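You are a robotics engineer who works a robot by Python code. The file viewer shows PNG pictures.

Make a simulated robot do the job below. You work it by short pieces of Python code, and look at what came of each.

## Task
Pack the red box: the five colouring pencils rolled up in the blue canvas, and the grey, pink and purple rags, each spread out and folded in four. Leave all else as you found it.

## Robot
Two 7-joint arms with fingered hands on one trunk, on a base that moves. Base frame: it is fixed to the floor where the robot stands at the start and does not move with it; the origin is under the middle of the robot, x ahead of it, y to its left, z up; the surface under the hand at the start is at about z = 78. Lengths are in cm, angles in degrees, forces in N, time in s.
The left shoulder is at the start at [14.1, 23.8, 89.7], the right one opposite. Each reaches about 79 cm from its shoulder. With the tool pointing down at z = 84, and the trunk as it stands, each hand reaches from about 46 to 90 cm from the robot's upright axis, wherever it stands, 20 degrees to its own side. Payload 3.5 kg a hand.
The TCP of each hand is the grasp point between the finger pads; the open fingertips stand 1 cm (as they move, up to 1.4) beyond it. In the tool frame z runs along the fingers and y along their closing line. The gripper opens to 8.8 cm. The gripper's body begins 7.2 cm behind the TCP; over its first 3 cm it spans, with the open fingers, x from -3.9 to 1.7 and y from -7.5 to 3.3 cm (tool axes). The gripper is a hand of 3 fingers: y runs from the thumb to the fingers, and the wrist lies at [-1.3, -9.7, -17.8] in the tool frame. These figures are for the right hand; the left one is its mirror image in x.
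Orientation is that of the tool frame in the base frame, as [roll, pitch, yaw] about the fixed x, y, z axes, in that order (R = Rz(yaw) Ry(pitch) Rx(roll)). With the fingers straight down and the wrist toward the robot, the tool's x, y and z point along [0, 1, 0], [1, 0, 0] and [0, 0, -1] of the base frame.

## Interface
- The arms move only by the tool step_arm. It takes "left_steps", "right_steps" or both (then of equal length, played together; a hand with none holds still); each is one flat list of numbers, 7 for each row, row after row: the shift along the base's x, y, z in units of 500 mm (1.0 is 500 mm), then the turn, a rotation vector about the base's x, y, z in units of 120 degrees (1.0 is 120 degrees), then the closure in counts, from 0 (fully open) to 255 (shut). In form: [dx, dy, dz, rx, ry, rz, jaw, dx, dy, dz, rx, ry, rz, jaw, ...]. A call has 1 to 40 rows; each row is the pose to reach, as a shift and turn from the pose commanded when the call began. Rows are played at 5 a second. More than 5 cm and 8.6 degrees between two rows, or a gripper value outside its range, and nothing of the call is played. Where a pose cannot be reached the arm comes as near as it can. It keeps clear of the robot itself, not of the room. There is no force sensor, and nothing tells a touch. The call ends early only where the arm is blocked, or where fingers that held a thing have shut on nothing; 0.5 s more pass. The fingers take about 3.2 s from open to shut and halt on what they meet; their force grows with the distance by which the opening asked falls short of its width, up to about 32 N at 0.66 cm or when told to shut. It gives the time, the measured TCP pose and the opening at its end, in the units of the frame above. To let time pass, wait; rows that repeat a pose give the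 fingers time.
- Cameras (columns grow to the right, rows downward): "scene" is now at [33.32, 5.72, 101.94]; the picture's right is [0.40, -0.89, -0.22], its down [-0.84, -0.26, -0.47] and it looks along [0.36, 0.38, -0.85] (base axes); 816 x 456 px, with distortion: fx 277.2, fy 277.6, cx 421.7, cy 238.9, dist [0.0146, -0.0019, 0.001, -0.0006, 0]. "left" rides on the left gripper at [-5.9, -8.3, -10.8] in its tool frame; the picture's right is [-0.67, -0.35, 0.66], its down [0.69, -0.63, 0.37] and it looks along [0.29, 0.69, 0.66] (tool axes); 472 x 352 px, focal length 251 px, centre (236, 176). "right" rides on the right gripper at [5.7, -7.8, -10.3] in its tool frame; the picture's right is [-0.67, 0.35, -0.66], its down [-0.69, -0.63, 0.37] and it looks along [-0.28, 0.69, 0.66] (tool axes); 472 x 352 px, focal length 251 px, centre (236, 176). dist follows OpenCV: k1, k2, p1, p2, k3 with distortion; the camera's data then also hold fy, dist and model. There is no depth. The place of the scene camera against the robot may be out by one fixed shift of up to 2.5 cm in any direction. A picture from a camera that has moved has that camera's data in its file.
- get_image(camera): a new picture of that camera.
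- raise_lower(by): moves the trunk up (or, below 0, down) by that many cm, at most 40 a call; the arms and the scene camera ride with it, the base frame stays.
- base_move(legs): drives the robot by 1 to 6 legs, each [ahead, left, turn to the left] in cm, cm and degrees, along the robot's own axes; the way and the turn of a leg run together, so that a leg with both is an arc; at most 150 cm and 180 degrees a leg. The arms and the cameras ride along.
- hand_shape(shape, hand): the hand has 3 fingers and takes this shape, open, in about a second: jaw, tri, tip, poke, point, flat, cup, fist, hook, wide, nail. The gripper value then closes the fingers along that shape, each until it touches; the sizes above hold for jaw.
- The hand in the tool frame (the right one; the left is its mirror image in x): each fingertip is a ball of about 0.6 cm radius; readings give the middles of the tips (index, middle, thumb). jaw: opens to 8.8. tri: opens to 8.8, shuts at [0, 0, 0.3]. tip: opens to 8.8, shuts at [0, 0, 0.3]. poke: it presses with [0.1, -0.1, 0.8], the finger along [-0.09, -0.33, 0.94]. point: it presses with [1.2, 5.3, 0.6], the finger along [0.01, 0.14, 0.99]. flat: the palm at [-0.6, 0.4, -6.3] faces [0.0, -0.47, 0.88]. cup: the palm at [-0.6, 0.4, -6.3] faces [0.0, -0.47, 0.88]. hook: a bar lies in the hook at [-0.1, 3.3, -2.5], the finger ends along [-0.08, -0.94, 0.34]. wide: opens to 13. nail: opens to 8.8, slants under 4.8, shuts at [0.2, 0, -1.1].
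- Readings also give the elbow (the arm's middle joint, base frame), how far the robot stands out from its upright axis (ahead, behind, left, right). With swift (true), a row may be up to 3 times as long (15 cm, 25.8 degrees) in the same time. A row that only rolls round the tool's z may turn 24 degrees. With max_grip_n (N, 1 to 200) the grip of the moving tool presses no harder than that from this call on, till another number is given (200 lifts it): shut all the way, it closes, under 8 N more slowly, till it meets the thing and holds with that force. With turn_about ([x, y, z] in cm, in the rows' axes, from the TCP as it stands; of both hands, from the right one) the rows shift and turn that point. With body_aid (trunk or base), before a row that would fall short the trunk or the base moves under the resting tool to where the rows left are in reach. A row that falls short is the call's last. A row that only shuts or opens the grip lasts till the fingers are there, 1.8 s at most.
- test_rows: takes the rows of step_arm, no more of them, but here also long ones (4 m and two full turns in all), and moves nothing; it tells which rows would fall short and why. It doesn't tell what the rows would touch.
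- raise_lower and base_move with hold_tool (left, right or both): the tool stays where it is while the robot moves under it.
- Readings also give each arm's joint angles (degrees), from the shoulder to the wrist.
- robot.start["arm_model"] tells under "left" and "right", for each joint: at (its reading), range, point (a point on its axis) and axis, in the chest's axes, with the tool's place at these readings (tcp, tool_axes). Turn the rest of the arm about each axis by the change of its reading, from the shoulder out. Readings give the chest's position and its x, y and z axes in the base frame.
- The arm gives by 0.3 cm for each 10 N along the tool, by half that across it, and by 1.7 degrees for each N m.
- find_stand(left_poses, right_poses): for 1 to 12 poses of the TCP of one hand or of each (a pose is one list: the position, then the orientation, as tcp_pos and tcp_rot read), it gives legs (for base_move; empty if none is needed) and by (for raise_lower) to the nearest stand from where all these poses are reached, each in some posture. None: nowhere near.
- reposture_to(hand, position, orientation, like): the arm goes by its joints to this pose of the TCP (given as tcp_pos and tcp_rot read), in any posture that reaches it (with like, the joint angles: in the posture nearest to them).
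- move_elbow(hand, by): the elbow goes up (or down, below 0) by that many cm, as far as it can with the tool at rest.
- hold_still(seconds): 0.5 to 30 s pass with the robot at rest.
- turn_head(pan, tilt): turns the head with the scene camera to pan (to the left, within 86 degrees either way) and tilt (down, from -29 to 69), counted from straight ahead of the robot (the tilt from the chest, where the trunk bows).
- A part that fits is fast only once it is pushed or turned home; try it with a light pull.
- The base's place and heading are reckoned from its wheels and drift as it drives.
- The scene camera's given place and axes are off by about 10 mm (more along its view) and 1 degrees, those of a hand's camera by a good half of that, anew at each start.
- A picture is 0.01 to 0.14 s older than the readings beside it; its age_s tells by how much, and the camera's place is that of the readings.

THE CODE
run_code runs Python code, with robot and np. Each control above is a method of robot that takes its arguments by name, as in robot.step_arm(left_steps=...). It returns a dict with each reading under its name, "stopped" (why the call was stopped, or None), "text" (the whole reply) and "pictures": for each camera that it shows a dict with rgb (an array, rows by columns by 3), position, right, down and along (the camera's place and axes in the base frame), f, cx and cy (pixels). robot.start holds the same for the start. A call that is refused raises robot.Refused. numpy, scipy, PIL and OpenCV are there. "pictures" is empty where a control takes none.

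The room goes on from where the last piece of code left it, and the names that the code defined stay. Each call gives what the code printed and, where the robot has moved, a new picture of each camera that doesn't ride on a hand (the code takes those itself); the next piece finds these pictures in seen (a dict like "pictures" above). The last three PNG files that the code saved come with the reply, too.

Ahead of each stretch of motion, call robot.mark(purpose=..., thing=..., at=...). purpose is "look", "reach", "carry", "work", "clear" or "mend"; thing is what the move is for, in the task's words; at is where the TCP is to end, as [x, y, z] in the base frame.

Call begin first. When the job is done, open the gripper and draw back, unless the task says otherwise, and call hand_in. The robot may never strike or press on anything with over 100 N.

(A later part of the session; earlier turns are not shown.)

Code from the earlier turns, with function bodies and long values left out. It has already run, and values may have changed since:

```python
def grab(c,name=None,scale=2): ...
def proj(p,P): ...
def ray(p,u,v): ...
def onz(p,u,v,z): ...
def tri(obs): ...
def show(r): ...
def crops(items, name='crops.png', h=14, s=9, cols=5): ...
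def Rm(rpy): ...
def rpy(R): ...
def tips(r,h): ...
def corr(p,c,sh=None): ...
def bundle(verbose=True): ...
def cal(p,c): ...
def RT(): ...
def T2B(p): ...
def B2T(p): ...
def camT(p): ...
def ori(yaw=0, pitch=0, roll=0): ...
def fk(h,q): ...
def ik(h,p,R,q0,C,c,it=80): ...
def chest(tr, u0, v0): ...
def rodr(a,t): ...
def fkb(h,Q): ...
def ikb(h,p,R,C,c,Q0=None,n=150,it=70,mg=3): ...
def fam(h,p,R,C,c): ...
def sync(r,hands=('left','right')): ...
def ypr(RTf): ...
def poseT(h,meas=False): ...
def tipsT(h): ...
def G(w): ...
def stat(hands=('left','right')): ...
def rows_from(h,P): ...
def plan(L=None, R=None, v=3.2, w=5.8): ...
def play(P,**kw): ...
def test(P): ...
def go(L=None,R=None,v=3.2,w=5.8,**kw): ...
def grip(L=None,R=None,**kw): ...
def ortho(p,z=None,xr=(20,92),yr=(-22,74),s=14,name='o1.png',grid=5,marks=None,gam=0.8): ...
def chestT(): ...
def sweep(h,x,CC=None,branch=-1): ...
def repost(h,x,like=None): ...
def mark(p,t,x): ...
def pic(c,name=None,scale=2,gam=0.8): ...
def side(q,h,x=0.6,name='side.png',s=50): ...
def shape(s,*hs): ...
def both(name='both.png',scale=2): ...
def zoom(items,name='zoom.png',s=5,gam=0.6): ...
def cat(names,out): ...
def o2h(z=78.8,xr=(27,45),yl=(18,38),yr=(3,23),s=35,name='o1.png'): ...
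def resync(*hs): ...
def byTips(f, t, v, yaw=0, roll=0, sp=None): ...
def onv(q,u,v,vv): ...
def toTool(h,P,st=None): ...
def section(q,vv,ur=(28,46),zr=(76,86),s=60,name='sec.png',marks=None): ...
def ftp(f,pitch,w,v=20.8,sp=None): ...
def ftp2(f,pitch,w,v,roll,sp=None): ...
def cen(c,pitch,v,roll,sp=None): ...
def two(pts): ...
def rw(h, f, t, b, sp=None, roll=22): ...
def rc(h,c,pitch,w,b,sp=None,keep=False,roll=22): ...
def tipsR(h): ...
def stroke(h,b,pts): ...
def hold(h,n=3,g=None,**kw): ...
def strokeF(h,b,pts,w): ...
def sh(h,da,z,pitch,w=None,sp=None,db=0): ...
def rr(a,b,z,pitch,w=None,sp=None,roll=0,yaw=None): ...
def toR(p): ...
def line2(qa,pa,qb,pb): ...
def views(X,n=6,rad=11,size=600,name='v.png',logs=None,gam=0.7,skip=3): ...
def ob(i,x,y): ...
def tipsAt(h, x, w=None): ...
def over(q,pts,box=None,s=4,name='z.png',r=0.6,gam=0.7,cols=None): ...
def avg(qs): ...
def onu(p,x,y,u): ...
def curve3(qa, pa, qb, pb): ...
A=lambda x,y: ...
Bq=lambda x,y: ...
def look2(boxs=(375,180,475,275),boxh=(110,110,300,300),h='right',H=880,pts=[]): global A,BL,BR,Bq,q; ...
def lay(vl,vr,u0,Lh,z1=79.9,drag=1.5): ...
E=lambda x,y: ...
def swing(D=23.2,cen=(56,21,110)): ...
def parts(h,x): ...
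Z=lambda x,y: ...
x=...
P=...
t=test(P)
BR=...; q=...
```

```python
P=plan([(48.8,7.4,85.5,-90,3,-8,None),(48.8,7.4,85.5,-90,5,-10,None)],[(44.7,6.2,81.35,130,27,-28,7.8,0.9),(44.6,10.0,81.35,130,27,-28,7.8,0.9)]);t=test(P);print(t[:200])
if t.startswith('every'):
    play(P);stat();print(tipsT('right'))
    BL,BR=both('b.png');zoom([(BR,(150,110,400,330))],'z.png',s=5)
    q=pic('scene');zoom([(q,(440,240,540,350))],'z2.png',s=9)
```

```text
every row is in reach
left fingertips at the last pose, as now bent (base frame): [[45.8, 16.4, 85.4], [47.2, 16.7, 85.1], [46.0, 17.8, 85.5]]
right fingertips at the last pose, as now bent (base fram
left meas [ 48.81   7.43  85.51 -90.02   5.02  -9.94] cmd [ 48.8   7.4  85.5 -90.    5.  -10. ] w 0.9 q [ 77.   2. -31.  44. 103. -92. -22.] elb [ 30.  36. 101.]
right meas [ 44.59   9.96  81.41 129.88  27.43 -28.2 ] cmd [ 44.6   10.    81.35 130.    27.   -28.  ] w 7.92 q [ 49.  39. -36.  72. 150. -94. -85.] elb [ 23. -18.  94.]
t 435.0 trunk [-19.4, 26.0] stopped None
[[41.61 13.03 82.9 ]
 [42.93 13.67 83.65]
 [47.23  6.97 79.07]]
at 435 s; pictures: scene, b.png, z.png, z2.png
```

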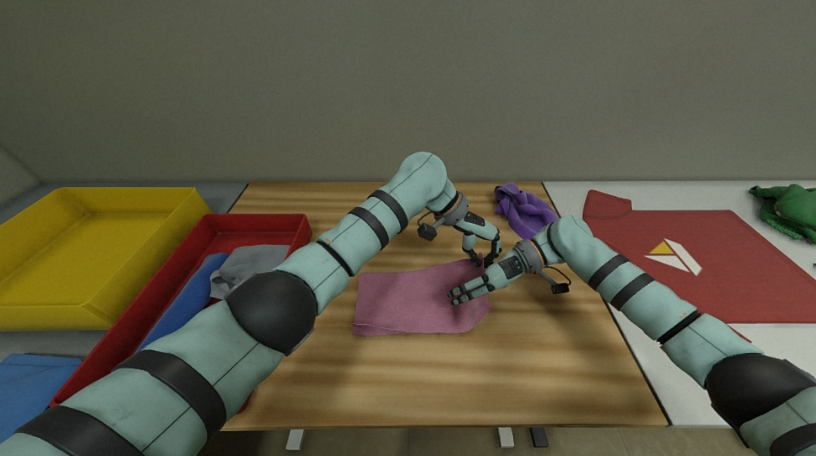

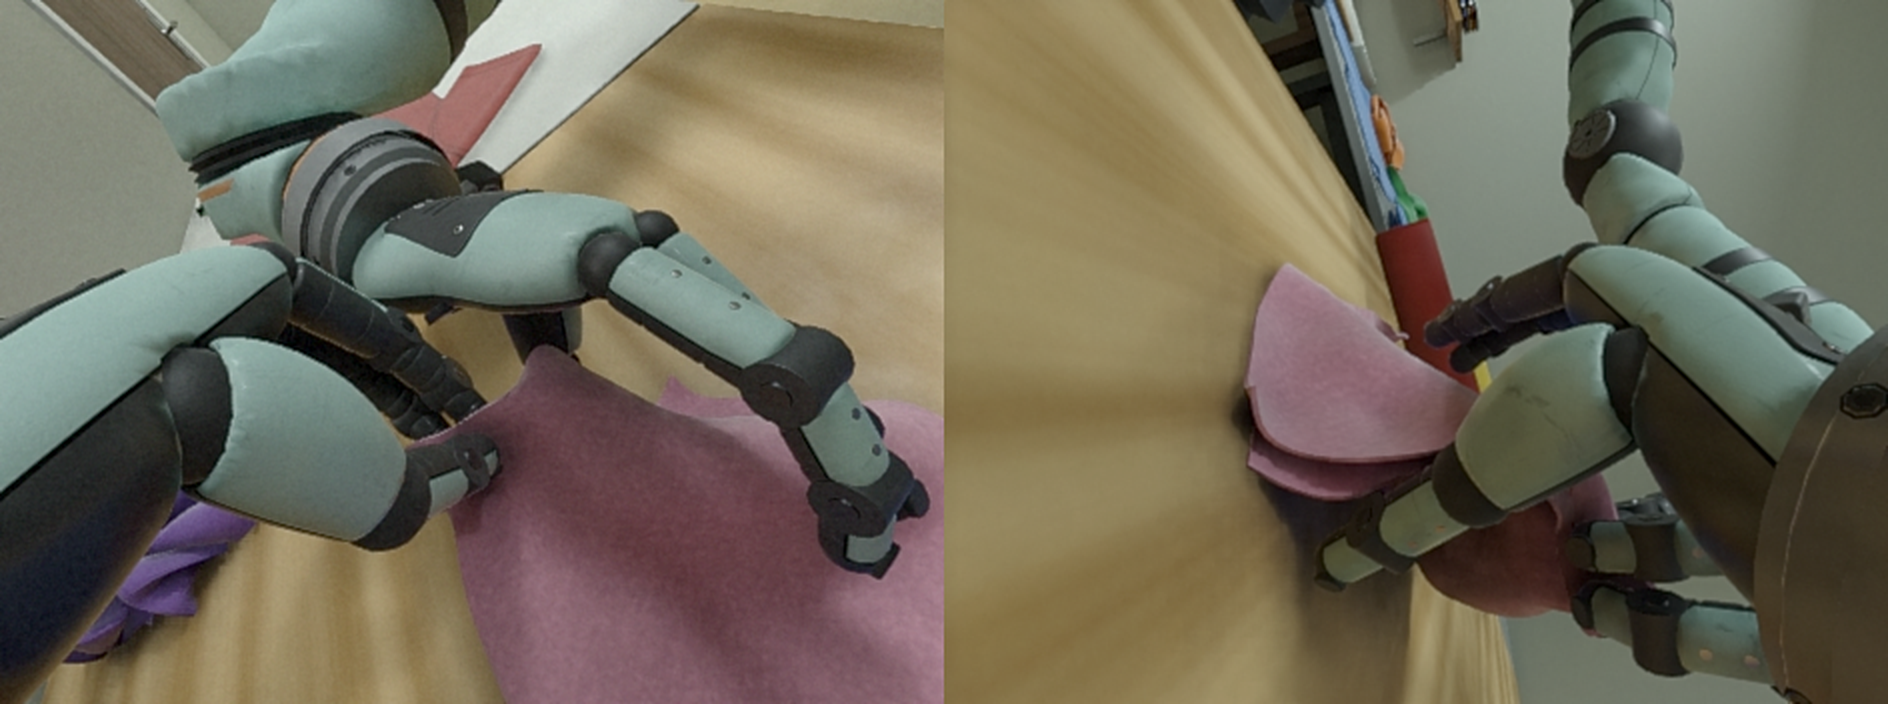

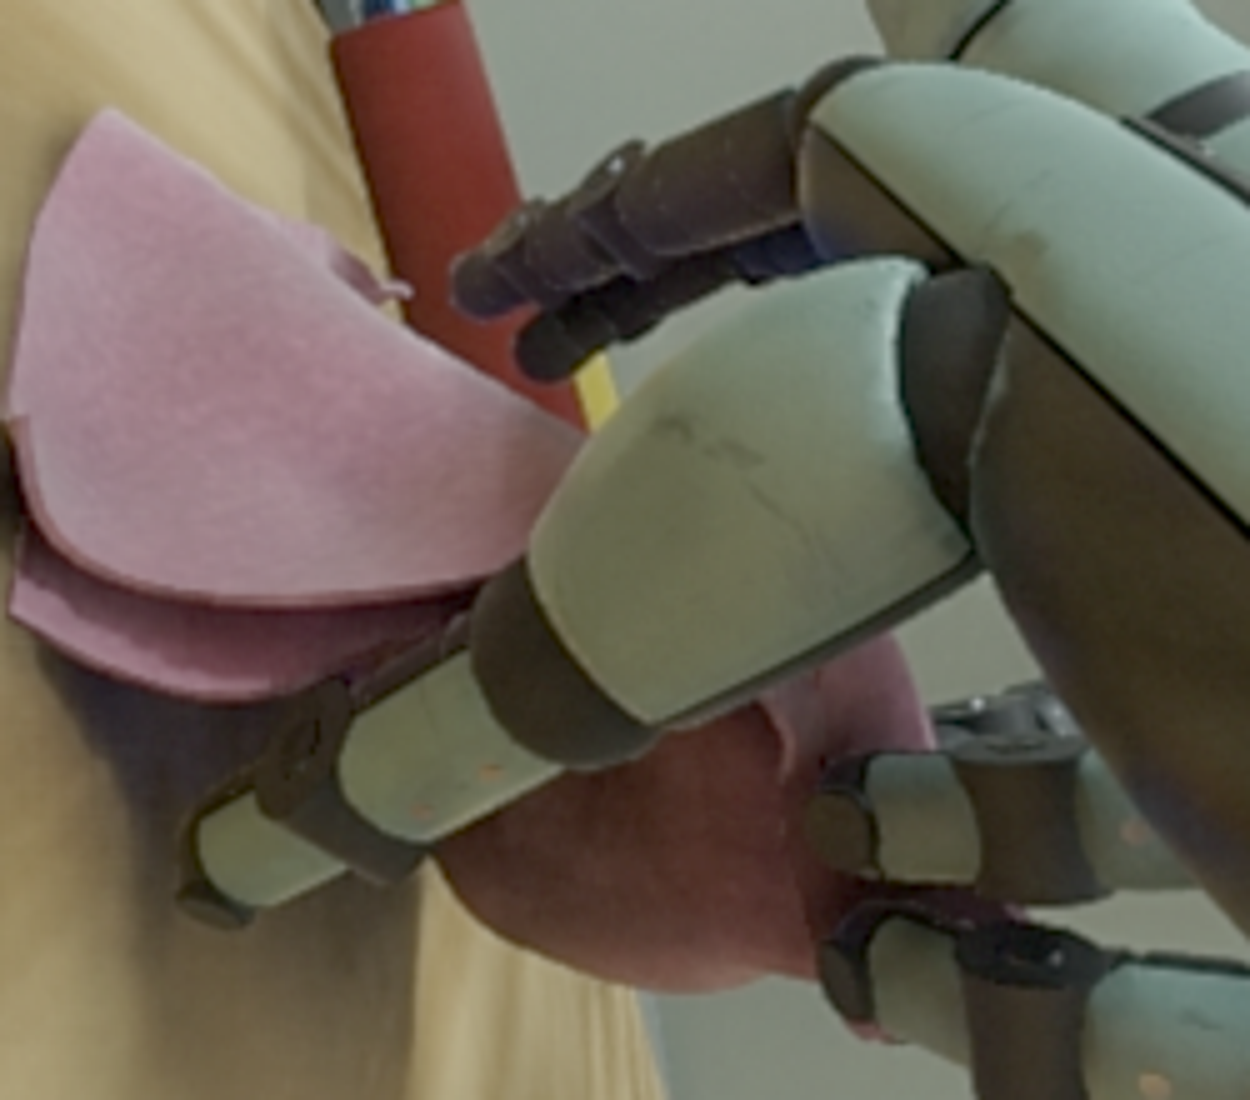

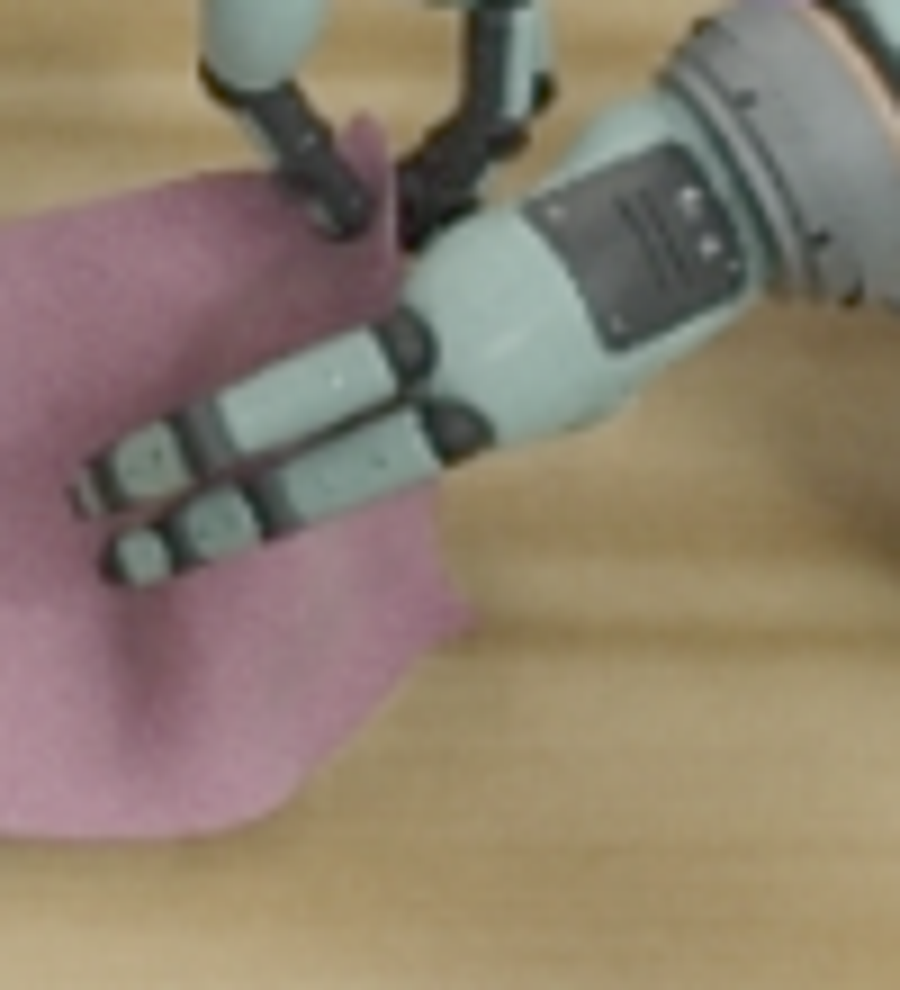

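```python
P=plan([(48.8,7.4,85.3,-90,4,-8,None),(48.7,7.4,85.0,-90,2,-5,None)],[(43.9,9.3,80.75,128,27,-28,5.2,0.9),(43.4,8.2,80.15,125,27,-28,2.4,0.7)]);t=test(P);print(t[:200])
if t.startswith('every'):
    play(P);stat();print(tipsT('right'))
    BL,BR=both('b.png');zoom([(BR,(130,110,380,330))],'z.png',s=5)
```

```text
every row is in reach
left fingertips at the last pose, as now bent (base frame): [[45.7, 16.4, 84.8], [47.1, 16.7, 84.7], [45.9, 17.7, 85.0]]
right fingertips at the last pose, as now bent (base fram
left meas [ 48.67   7.45  85.05 -89.82   1.99  -5.3 ] cmd [ 48.7   7.4  85.  -90.    2.   -5. ] w 0.9 q [ 76.   3. -34.  50.  98. -90. -19.] elb [ 29.  36. 100.]
right meas [ 43.4    8.15  80.19 125.22  27.06 -28.22] cmd [ 43.4    8.2   80.15 125.    27.   -28.  ] w 2.46 q [ 43.  42. -33.  78. 146. -88. -86.] elb [ 20. -20.  93.]
t 437.2 trunk [-19.4, 26.0] stopped None
[[42.26  9.11 80.49]
 [43.37  9.92 81.14]
 [44.07  7.23 79.47]]
at 437 s; pictures: scene, b.png, z.png
```

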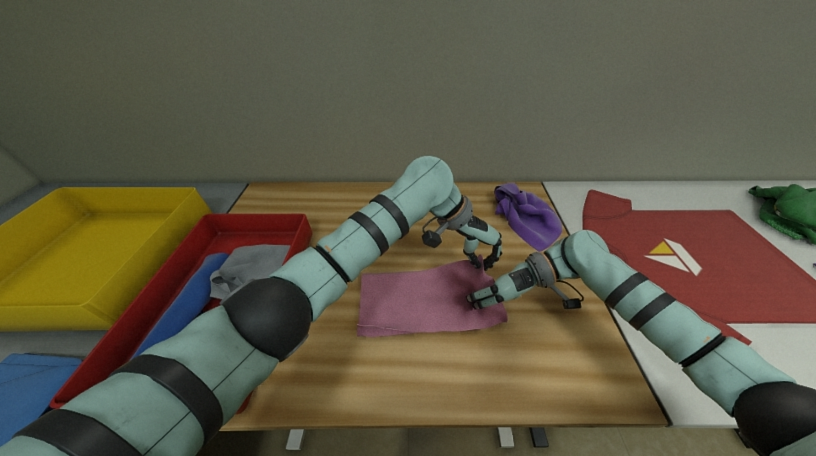

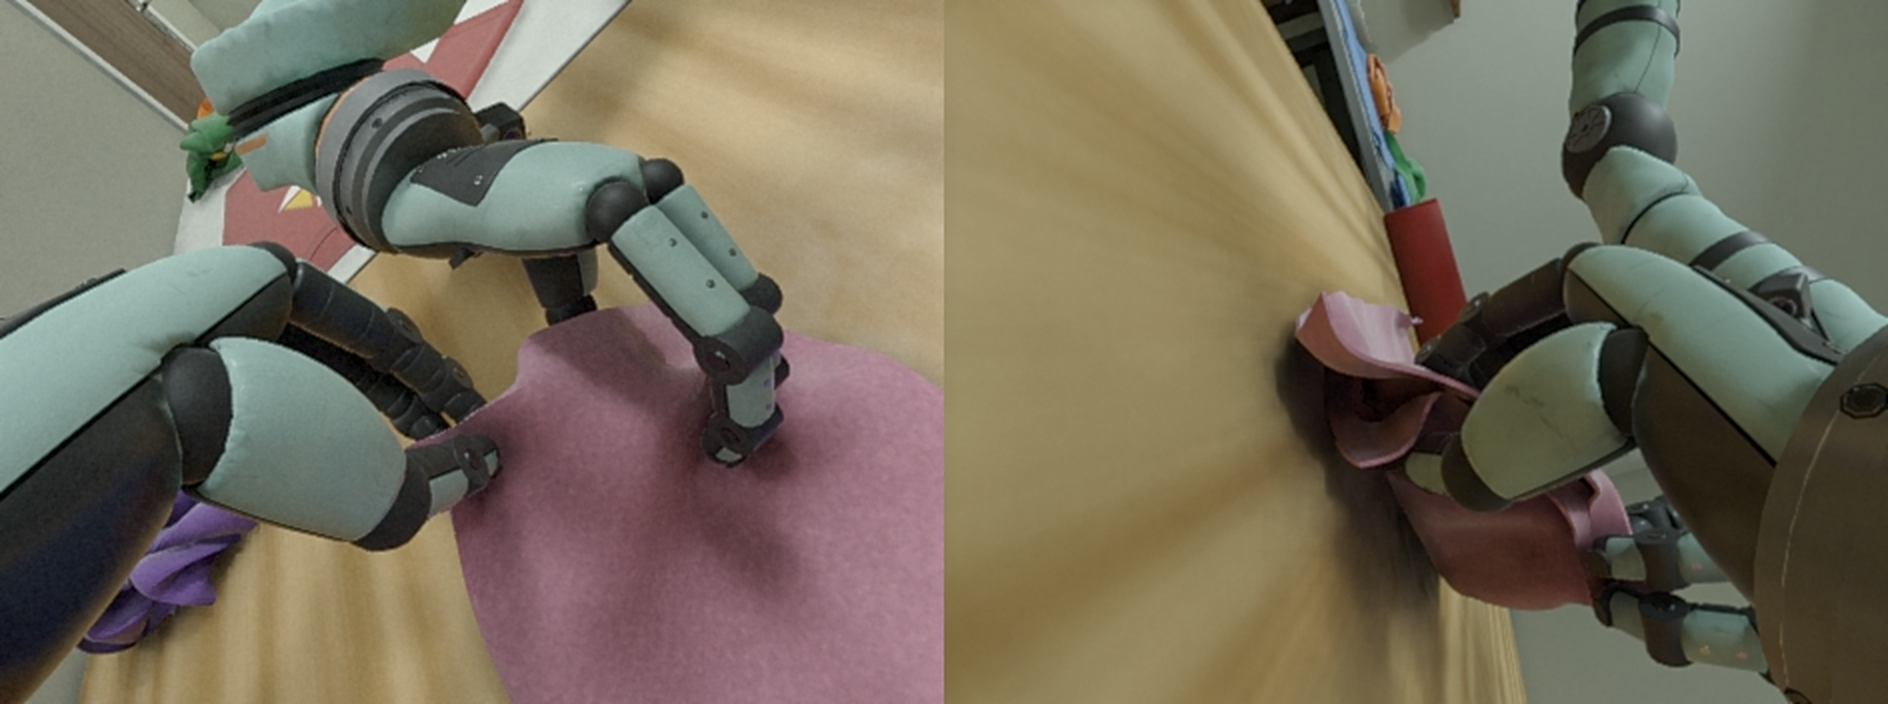

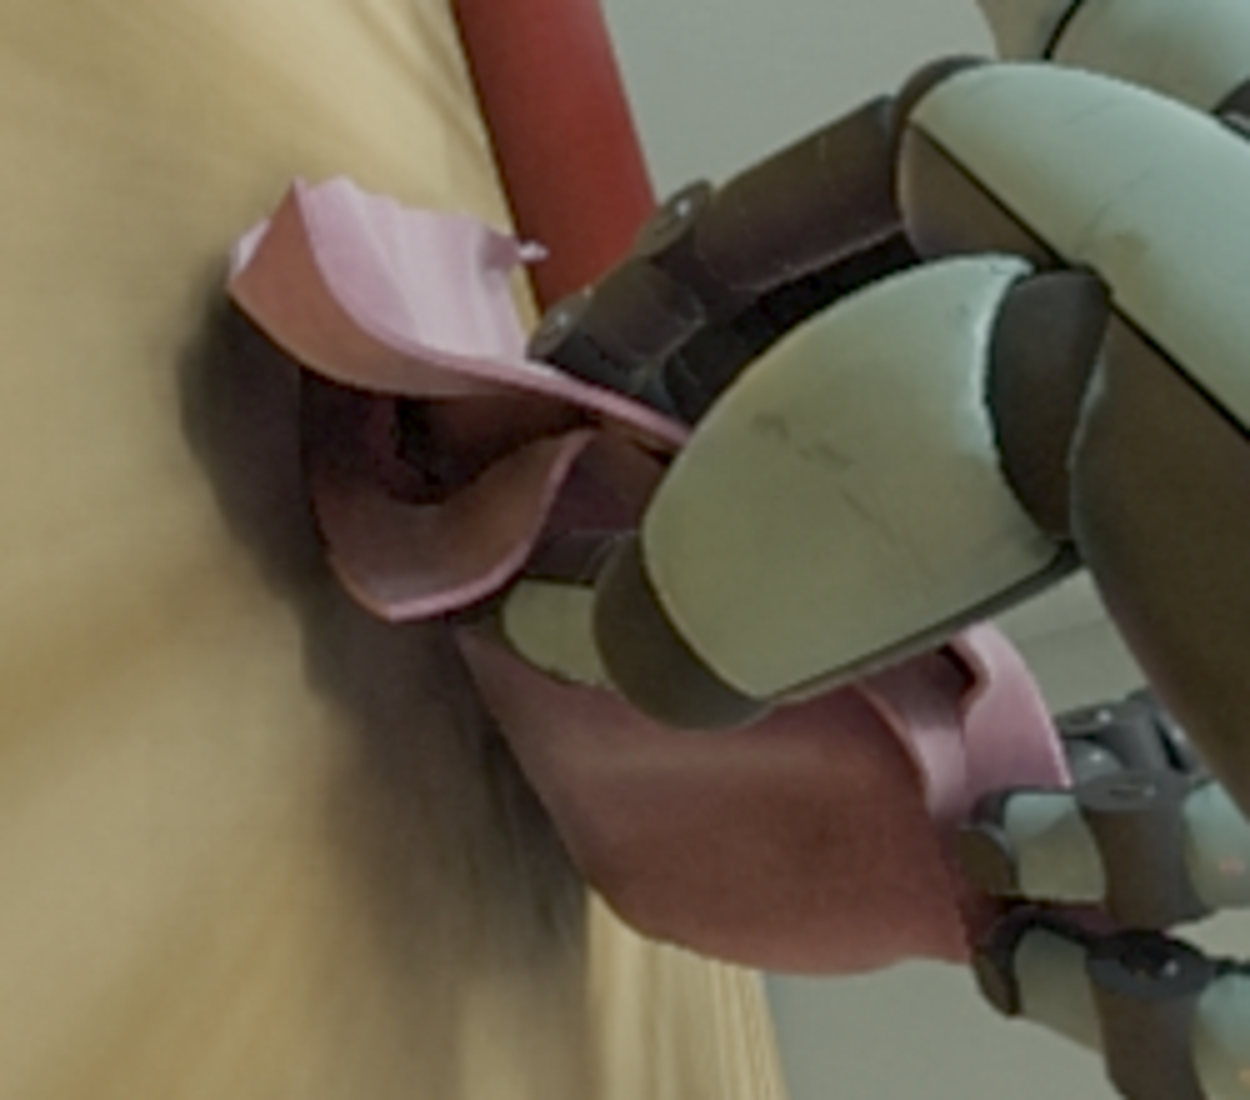

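```python
go(R=[(42.4,6.7,80.15,122,26,-26,2.4,0.7)])
stat(['right']);print(tipsT('right'))
BL,BR=both('b.png');zoom([(BR,(130,110,380,330))],'z.png',s=5)
q=pic('scene');ortho(q,z=79,xr=(30,56),yr=(-3,40),s=28,name='o1.png',marks=list(tipsT('right')))
```

```text
right meas [ 42.38   6.68  80.19 122.17  26.33 -26.3 ] cmd [ 42.4    6.7   80.15 122.    26.   -26.  ] w 1.25 q [ 40.  44. -32.  83. 144. -86. -84.] elb [ 19. -22.  93.]
t 439.4 trunk [-19.4, 26.0] stopped None
[[41.49  7.57 80.18]
 [42.77  7.99 80.79]
 [42.98  5.93 79.54]]
at 439 s; pictures: scene, b.png, z.png, o1.png
```

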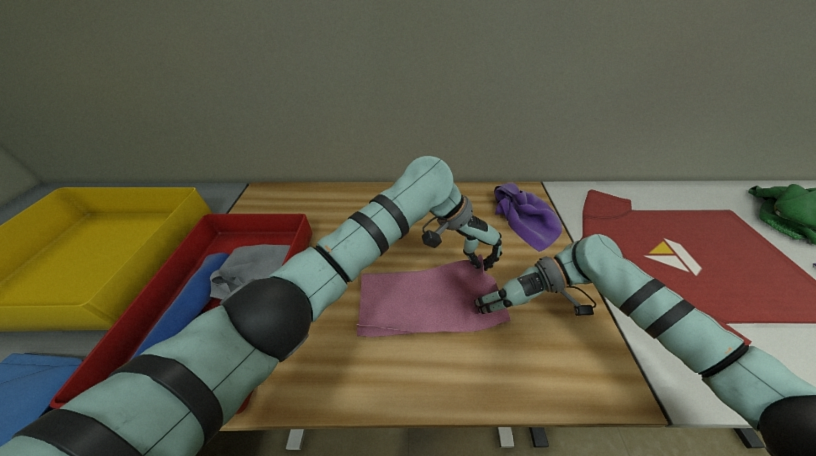

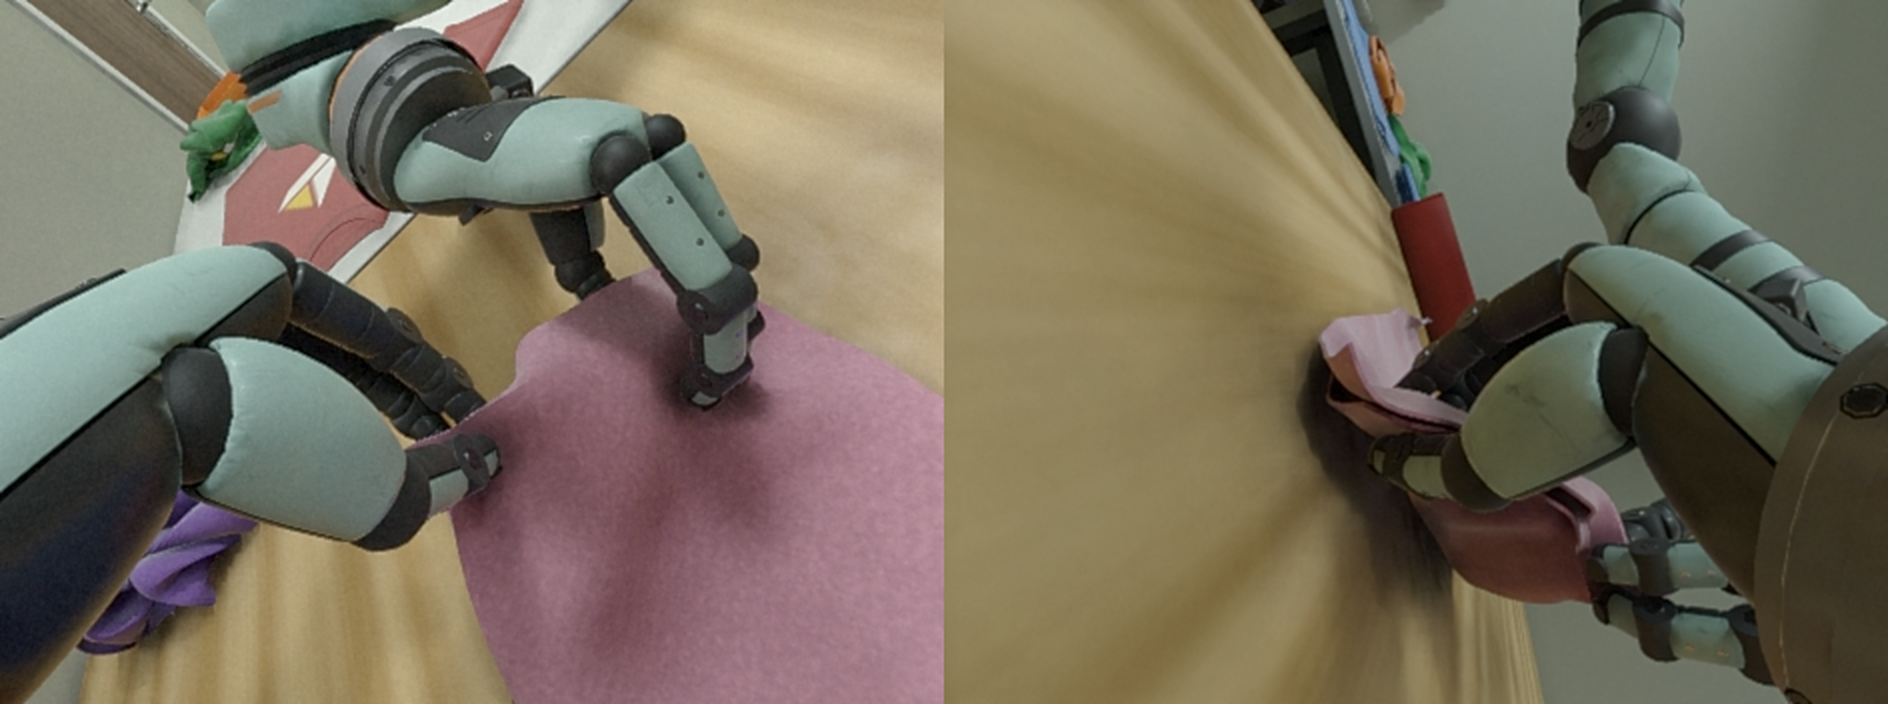

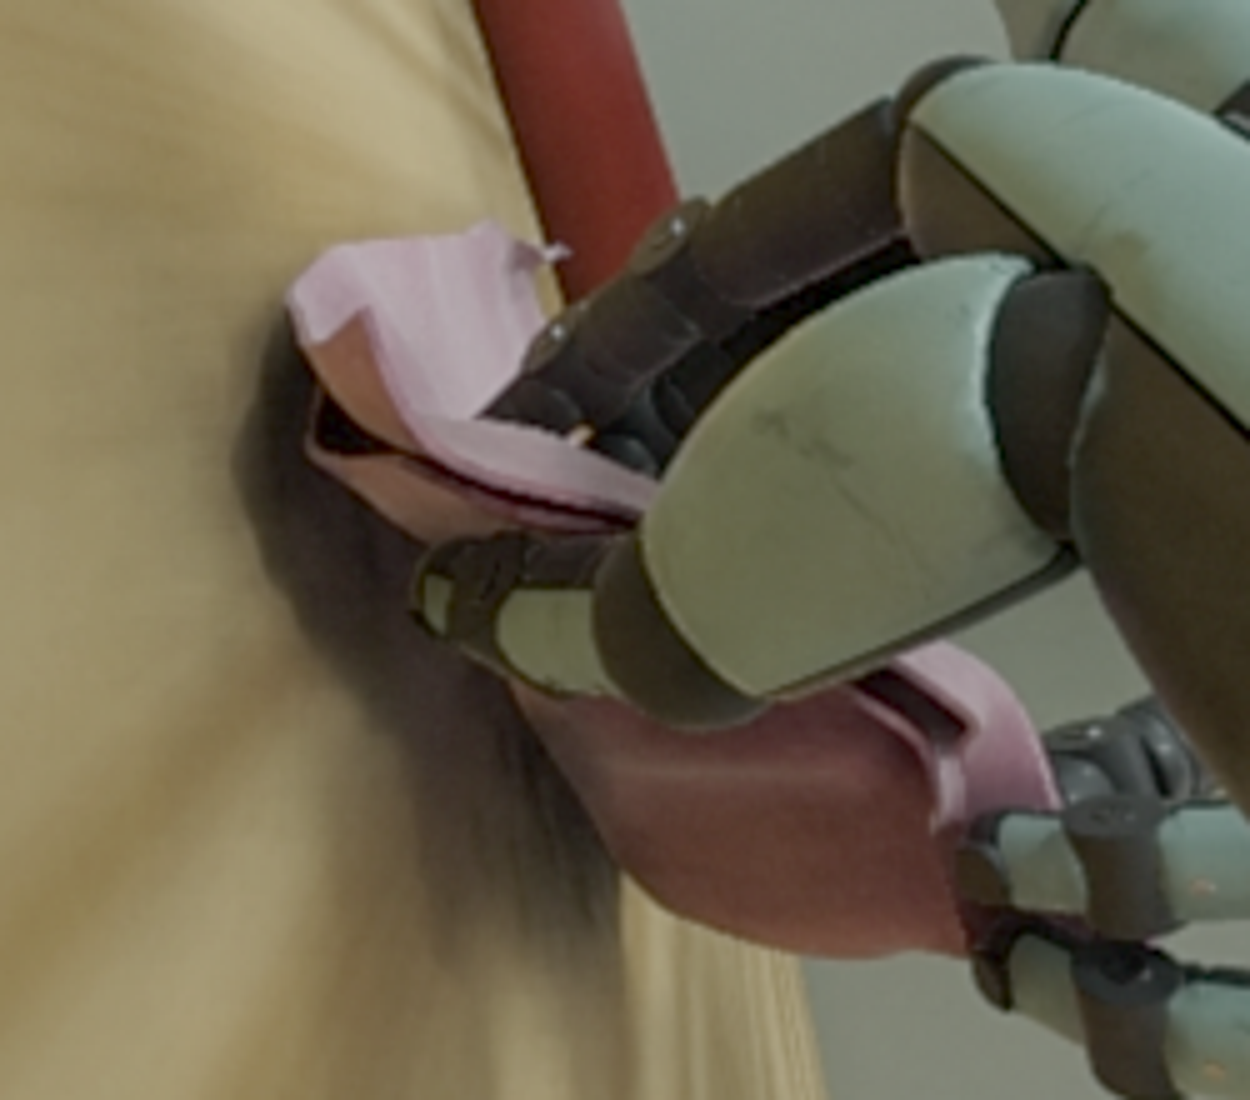

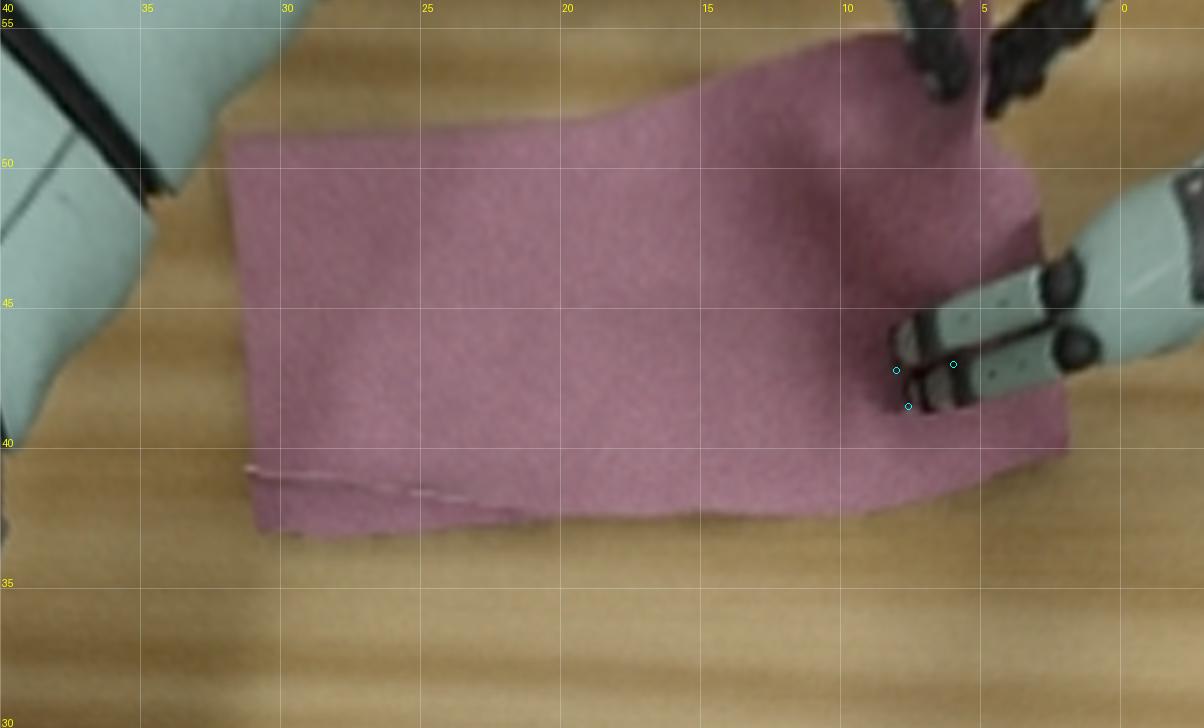

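```python
grip(R=0,max_grip_n=20)
Rw=[(41.3,7.5,82.6,108,16,-15,None,1.8),(40.6,11,86,95,4,-4,None,2.0),(40.5,17,87.8,90,-6,0,None,2.2),(40.5,22.5,85.5,90,-15,0,None,2.2),(40.5,25.8,81.6,90,-22,0,None,1.8)]
Lw=[(48.6,8,85.5,-90,2,-3,None,1.8),(48.5,11.3,87,-90,5,0,None,2.0),(48.5,17.6,88.3,-90,10,0,None,2.2),(48.5,23.5,86,-90,15,0,None,2.2),(48.5,27.1,81.6,-90,19,0,None,1.8)]
P=plan(Lw,Rw);t=test(P);print(t[:400])
if t.startswith('every'):
    mark('work','pink rag',Rw[-1]);play(P);stat()
    BL,BR=both('b.png');q=pic('scene');ortho(q,z=79,xr=(30,56),yr=(5,42),s=28,name='o1.png',marks=list(tipsT('right'))+list(tipsT('left')))
```

```text
every row is in reach
left fingertips at the last pose, as now bent (base frame): [[41.4, 35.6, 81.6], [42.8, 35.9, 81.6], [41.6, 36.9, 81.5]]
right fingertips at the last pose, as now bent (base frame): [[33.4, 34.1, 81.2], [35.0, 34.3, 81.4], [34.0, 33.4, 81.8]]
left meas [ 48.32  27.29  81.64 -89.9   19.1   -0.32] cmd [ 48.5  27.1  81.6 -90.   19.    0. ] w 0.86 q [ 48.  26. -19.  76. 115. -93. -37.] elb [23. 52. 91.]
right meas [ 40.44  25.95  81.65  90.   -22.1   -0.  ] cmd [ 40.5  25.8  81.6  90.  -22.    0. ] w 0.39 q [ 84.  20. -73.  81. 104. -85.  10.] elb [ 32.  -3. 105.]
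t 444.1 trunk [-19.4, 26.0] stopped None
at 444 s; pictures: scene, b.png, o1.png
```

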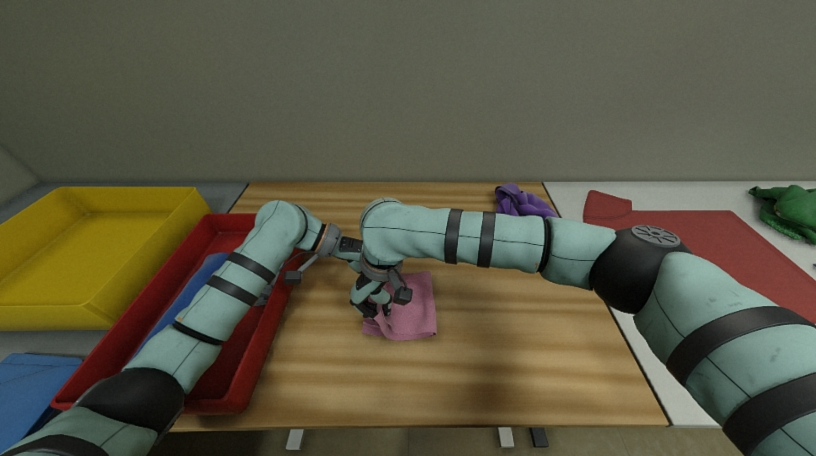

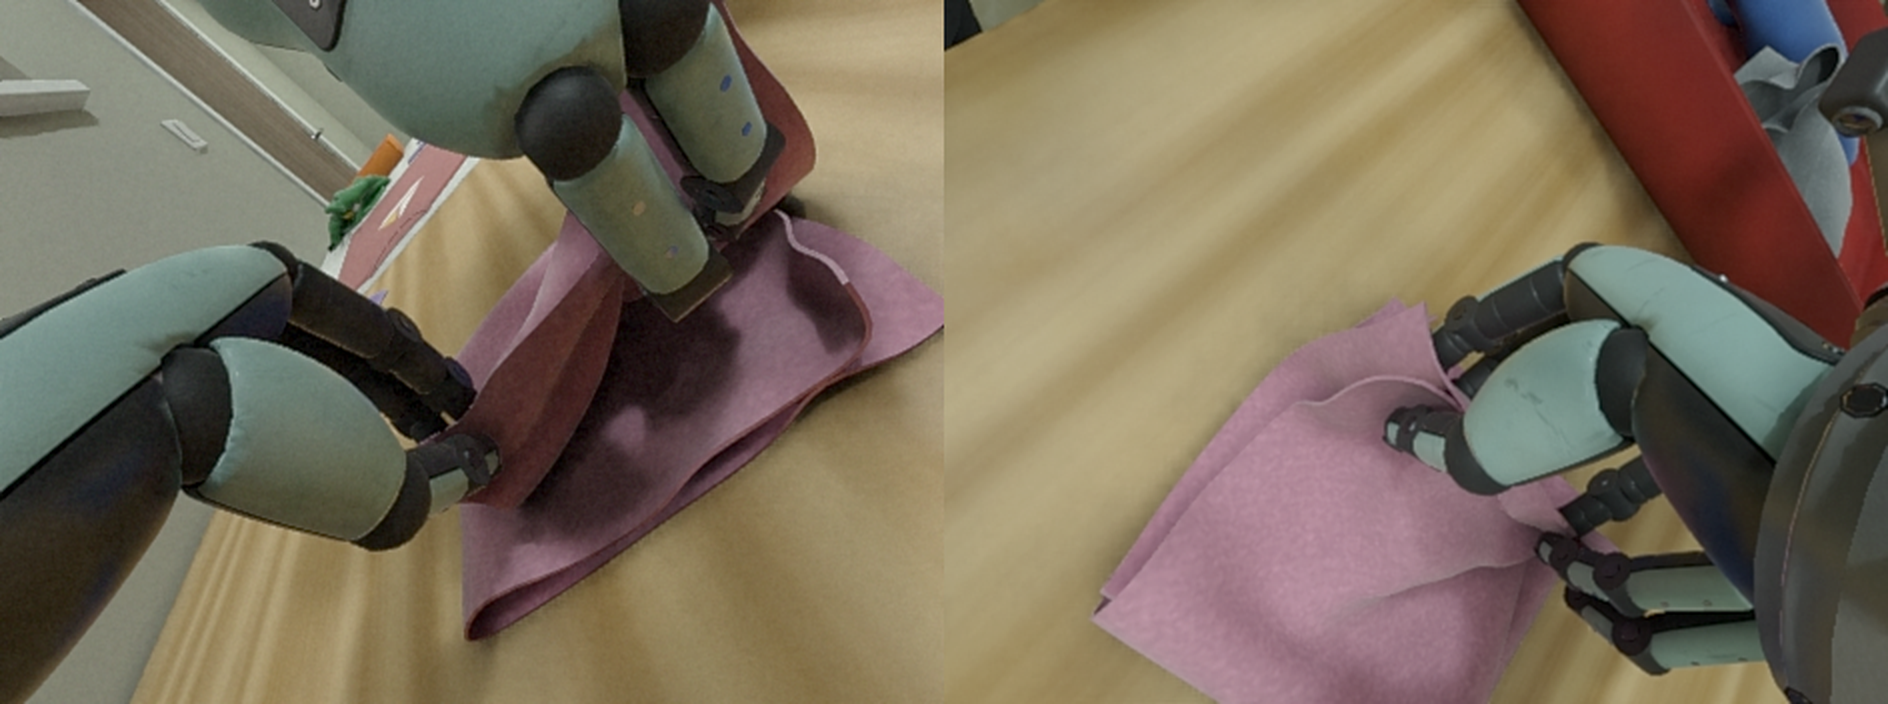

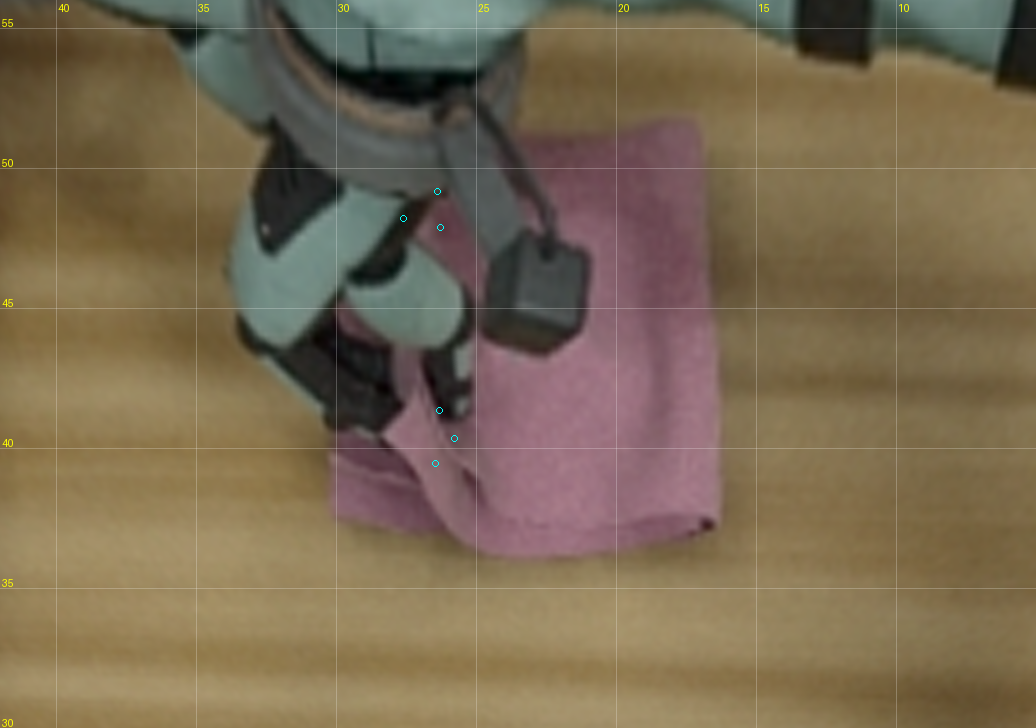

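```python
Rw=[(40.5,25.9,81.1,90,-20,0,None,1.0),(40.5,27.0,81.0,90,-12,0,2.6),(40.5,31.2,80.6,90,0,0,2.6,1.1)]
Lw=[(48.5,27.2,81.1,-90,18,0,None,1.0),(48.5,28.0,81.0,-90,14,0,2.4),(48.5,32.0,80.6,-90,3,0,2.4,1.1)]
P=plan(Lw,Rw);t=test(P);print(t[:400])
if t.startswith('every'):
    play(P);stat()
    BL,BR=both('b.png');q=pic('scene');ortho(q,z=79,xr=(30,56),yr=(5,42),s=28,name='o1.png',marks=list(tipsT('right'))+list(tipsT('left')))
```

```text
every row is in reach
left fingertips at the last pose, as now bent (base frame): [[40.4, 40.4, 80.4], [41.8, 40.8, 80.3], [40.5, 41.8, 80.6]]
right fingertips at the last pose, as now bent (base frame): [[32.0, 39.4, 80.5], [33.8, 39.5, 80.5], [33.0, 38.7, 80.7]]
left meas [ 48.44  32.04  80.56 -89.78   3.3   -0.3 ] cmd [ 48.5  32.   80.6 -90.    3.    0. ] w 2.38 q [ 51.  32. -25.  78. 110. -99. -29.] elb [24. 55. 94.]
right meas [40.51 31.11 80.65 90.1   0.1  -0.2 ] cmd [40.5 31.2 80.6 90.  -0.   0. ] w 2.73 q [ 73.  20. -64.  82.  95. -66.  -4.] elb [30. -5. 99.]
t 447.2 trunk [-19.4, 26.0] stopped None
at 447 s; pictures: scene, b.png, o1.png
```

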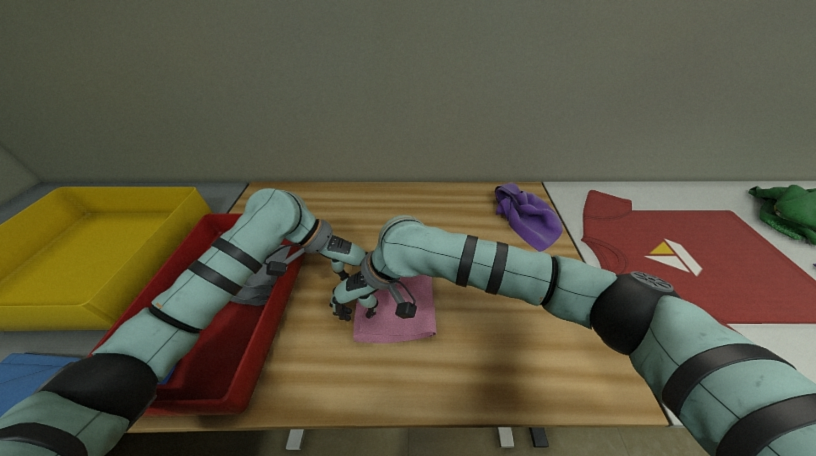

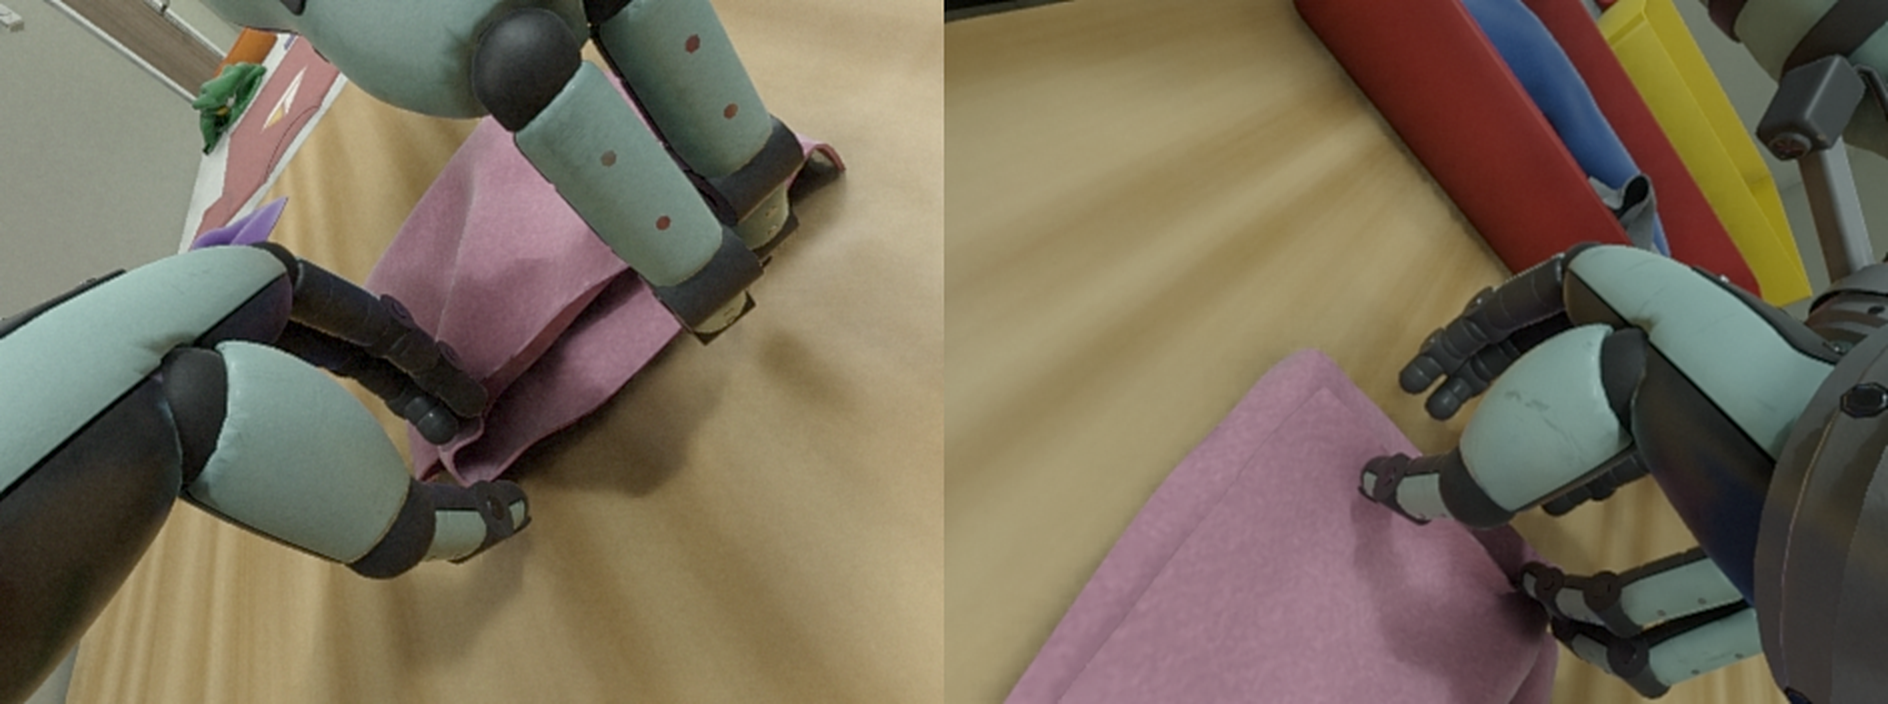

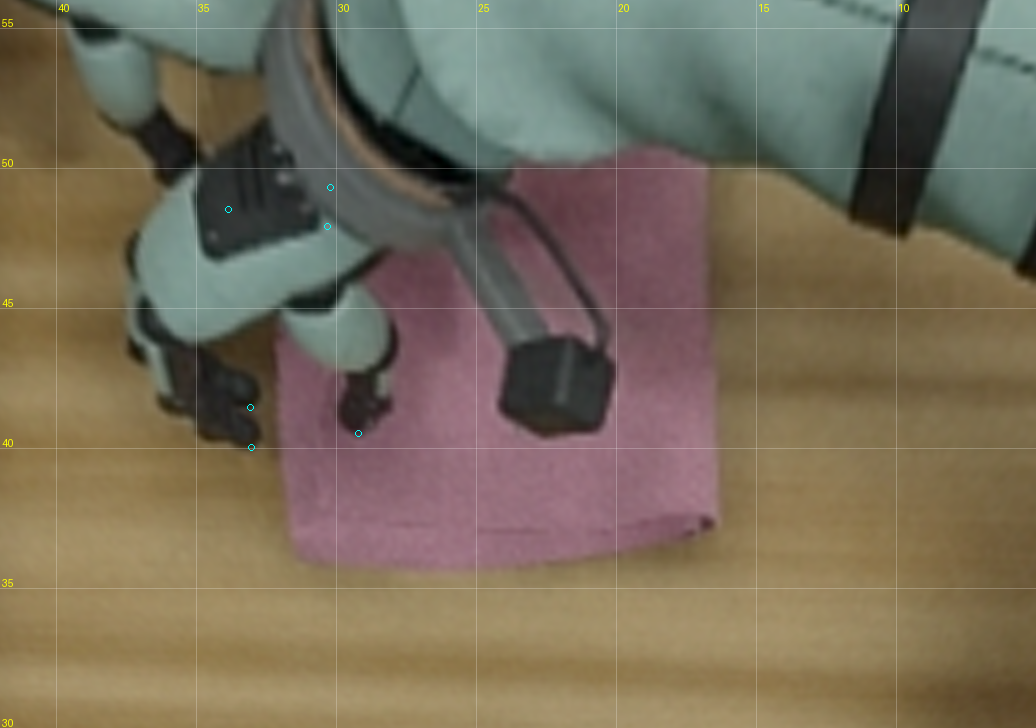

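```python
Rw=[(40.5,31.8,83.5,88,0,0,None,1.5),(42,22,90,70,4,0,None),(46,6,93,40,6,0,None),(50,-4,92,15,6,0,3.0)]
Lw=[(48.5,32.8,83.5,-90,2,0,None,1.5),(48.2,32.5,86,-90,0,0,None),(46,25,86,-90,-2,0,2.8),(43.6,18.2,82.5,-88,-5,0,2.8)]
P=plan(Lw,Rw);t=test(P);print(t[:400])
for pit in (0,-10,-20):
  for yaw in (0,-15):
    W=[(44,20,100,-85,-5,0,None),(34,42,102,-40,-5,0,None),(27.5,54.5,96,yaw,pit,0,None),(34,54.5,88,yaw,pit,0,None),(41.5,54.5,80.5,yaw,-15,0,None)]
    print(pit,yaw,test(plan(L=W))[:250].split('\n')[0])
print(chestT())
```

```text
every row is in reach
left fingertips at the last pose, as now bent (base frame): [[38.7, 25.1, 82.0], [40.1, 25.5, 82.0], [38.3, 28.7, 82.4]]
right fingertips at the last pose, as now bent (base frame): [[51.2, 7.8, 92.0], [51.8, 6.6, 92.0], [48.0, 5.6, 91.7]]
0 0 left hand would fall short: row 4, 5, 6, 7, 8, 9, 10, 11, 12, 13, 14, 15, 16, 17, 18, 19, 20, 21, 22, 23, 24, 25, 26 (row 4: the arm would meet the other arm; short by 2.0 cm and 1.0 degrees; another posture of the arm reaches the last pose; with bod
0 -15 left hand would fall short: row 4, 5, 6, 7, 8, 9, 10, 11, 12, 13, 14, 15, 16, 17, 18, 19, 20, 21, 22, 23, 24 (row 4: the arm would meet the other arm; short by 1.9 cm and 1.0 degrees; another posture of the arm reaches the last pose; with body_aid th
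-10 0 left hand would fall short: row 4, 5, 6, 7, 8, 9, 10, 11, 12, 13, 14, 15, 16, 17, 18, 19, 20, 21, 22, 23, 24, 25, 26 (row 4: the arm would meet the other arm; short by 2.0 cm and 1.0 degrees; another posture of the arm reaches the last pose; with bod
-10 -15 left hand would fall short: row 4, 5, 6, 7, 8, 9, 10, 11, 12, 13, 14, 15, 16, 17, 18, 19, 20, 21, 22, 23, 24 (row 4: the arm would meet the other arm; short by 1.9 cm and 1.0 degrees; another posture of the arm reaches the last pose; with body_aid th
-20 0 left hand would fall short: row 4, 5, 6, 7, 8, 9, 10, 11, 12, 13, 14, 15, 16, 17, 18, 19, 20, 21, 22, 23, 24, 25, 26 (row 4: the arm would meet the other arm; short by 2.3 cm and 1.0 degrees; another posture of the arm reaches the last pose; with bod
-20 -15 left hand would fall short: row 4, 5, 6, 7, 8, 9, 10, 11, 12, 13, 14, 15, 16, 17, 18, 19, 20, 21, 22, 23, 24 (row 4: the arm would meet the other arm; short by 2.0 cm and 1.0 degrees; another posture of the arm reaches the last pose; with body_aid th
(array([[ 0.98, -0.  ,  0.18],
       [ 0.  ,  1.  ,  0.  ],
       [-0.18, -0.  ,  0.98]]), array([ -3.08,  19.58, 111.6 ]))
at 447 s; pictures: scene
```

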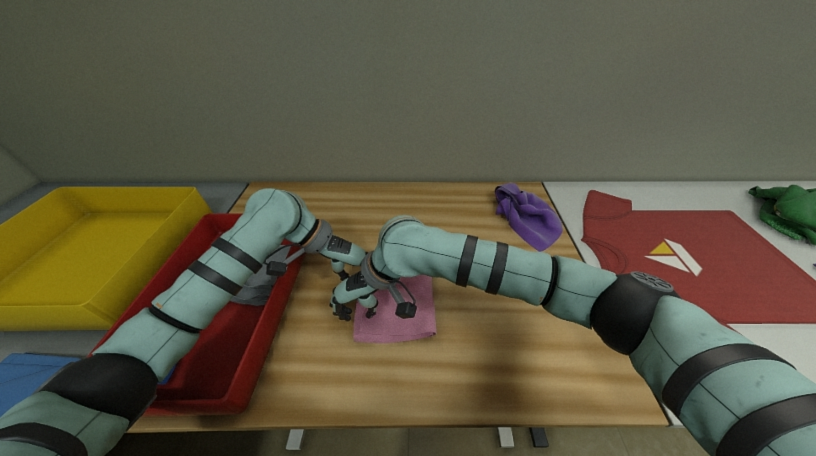

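```python
mark('reach','pink rag',(43.6,18.2,78.7));play(P);stat()
BL,BR=both('b.png');q=pic('scene');ortho(q,z=79,xr=(30,56),yr=(5,42),s=28,name='o1.png',marks=list(tipsT('left')))
ortho(BL,z=79,xr=(33,55),yr=(10,28),s=35,name='o2.png',marks=list(tipsT('left')))
```

```text
left meas [ 43.58  18.26  82.47 -88.    -4.8    0.  ] cmd [ 43.6  18.2  82.5 -88.   -5.    0. ] w 2.69 q [ 60.  22. -40.  88.  96. -96.  -2.] elb [27. 48. 94.]
right meas [49.96 -4.03 92.09 14.98  5.9   0.2 ] cmd [50. -4. 92. 15.  6.  0.] w 3.08 q [ 61.  74. -49. 114.  74. -68.  65.] elb [ 19. -29. 109.]
t 451.7 trunk [-19.4, 26.0] stopped None
at 452 s; pictures: scene, b.png, o1.png, o2.png
```

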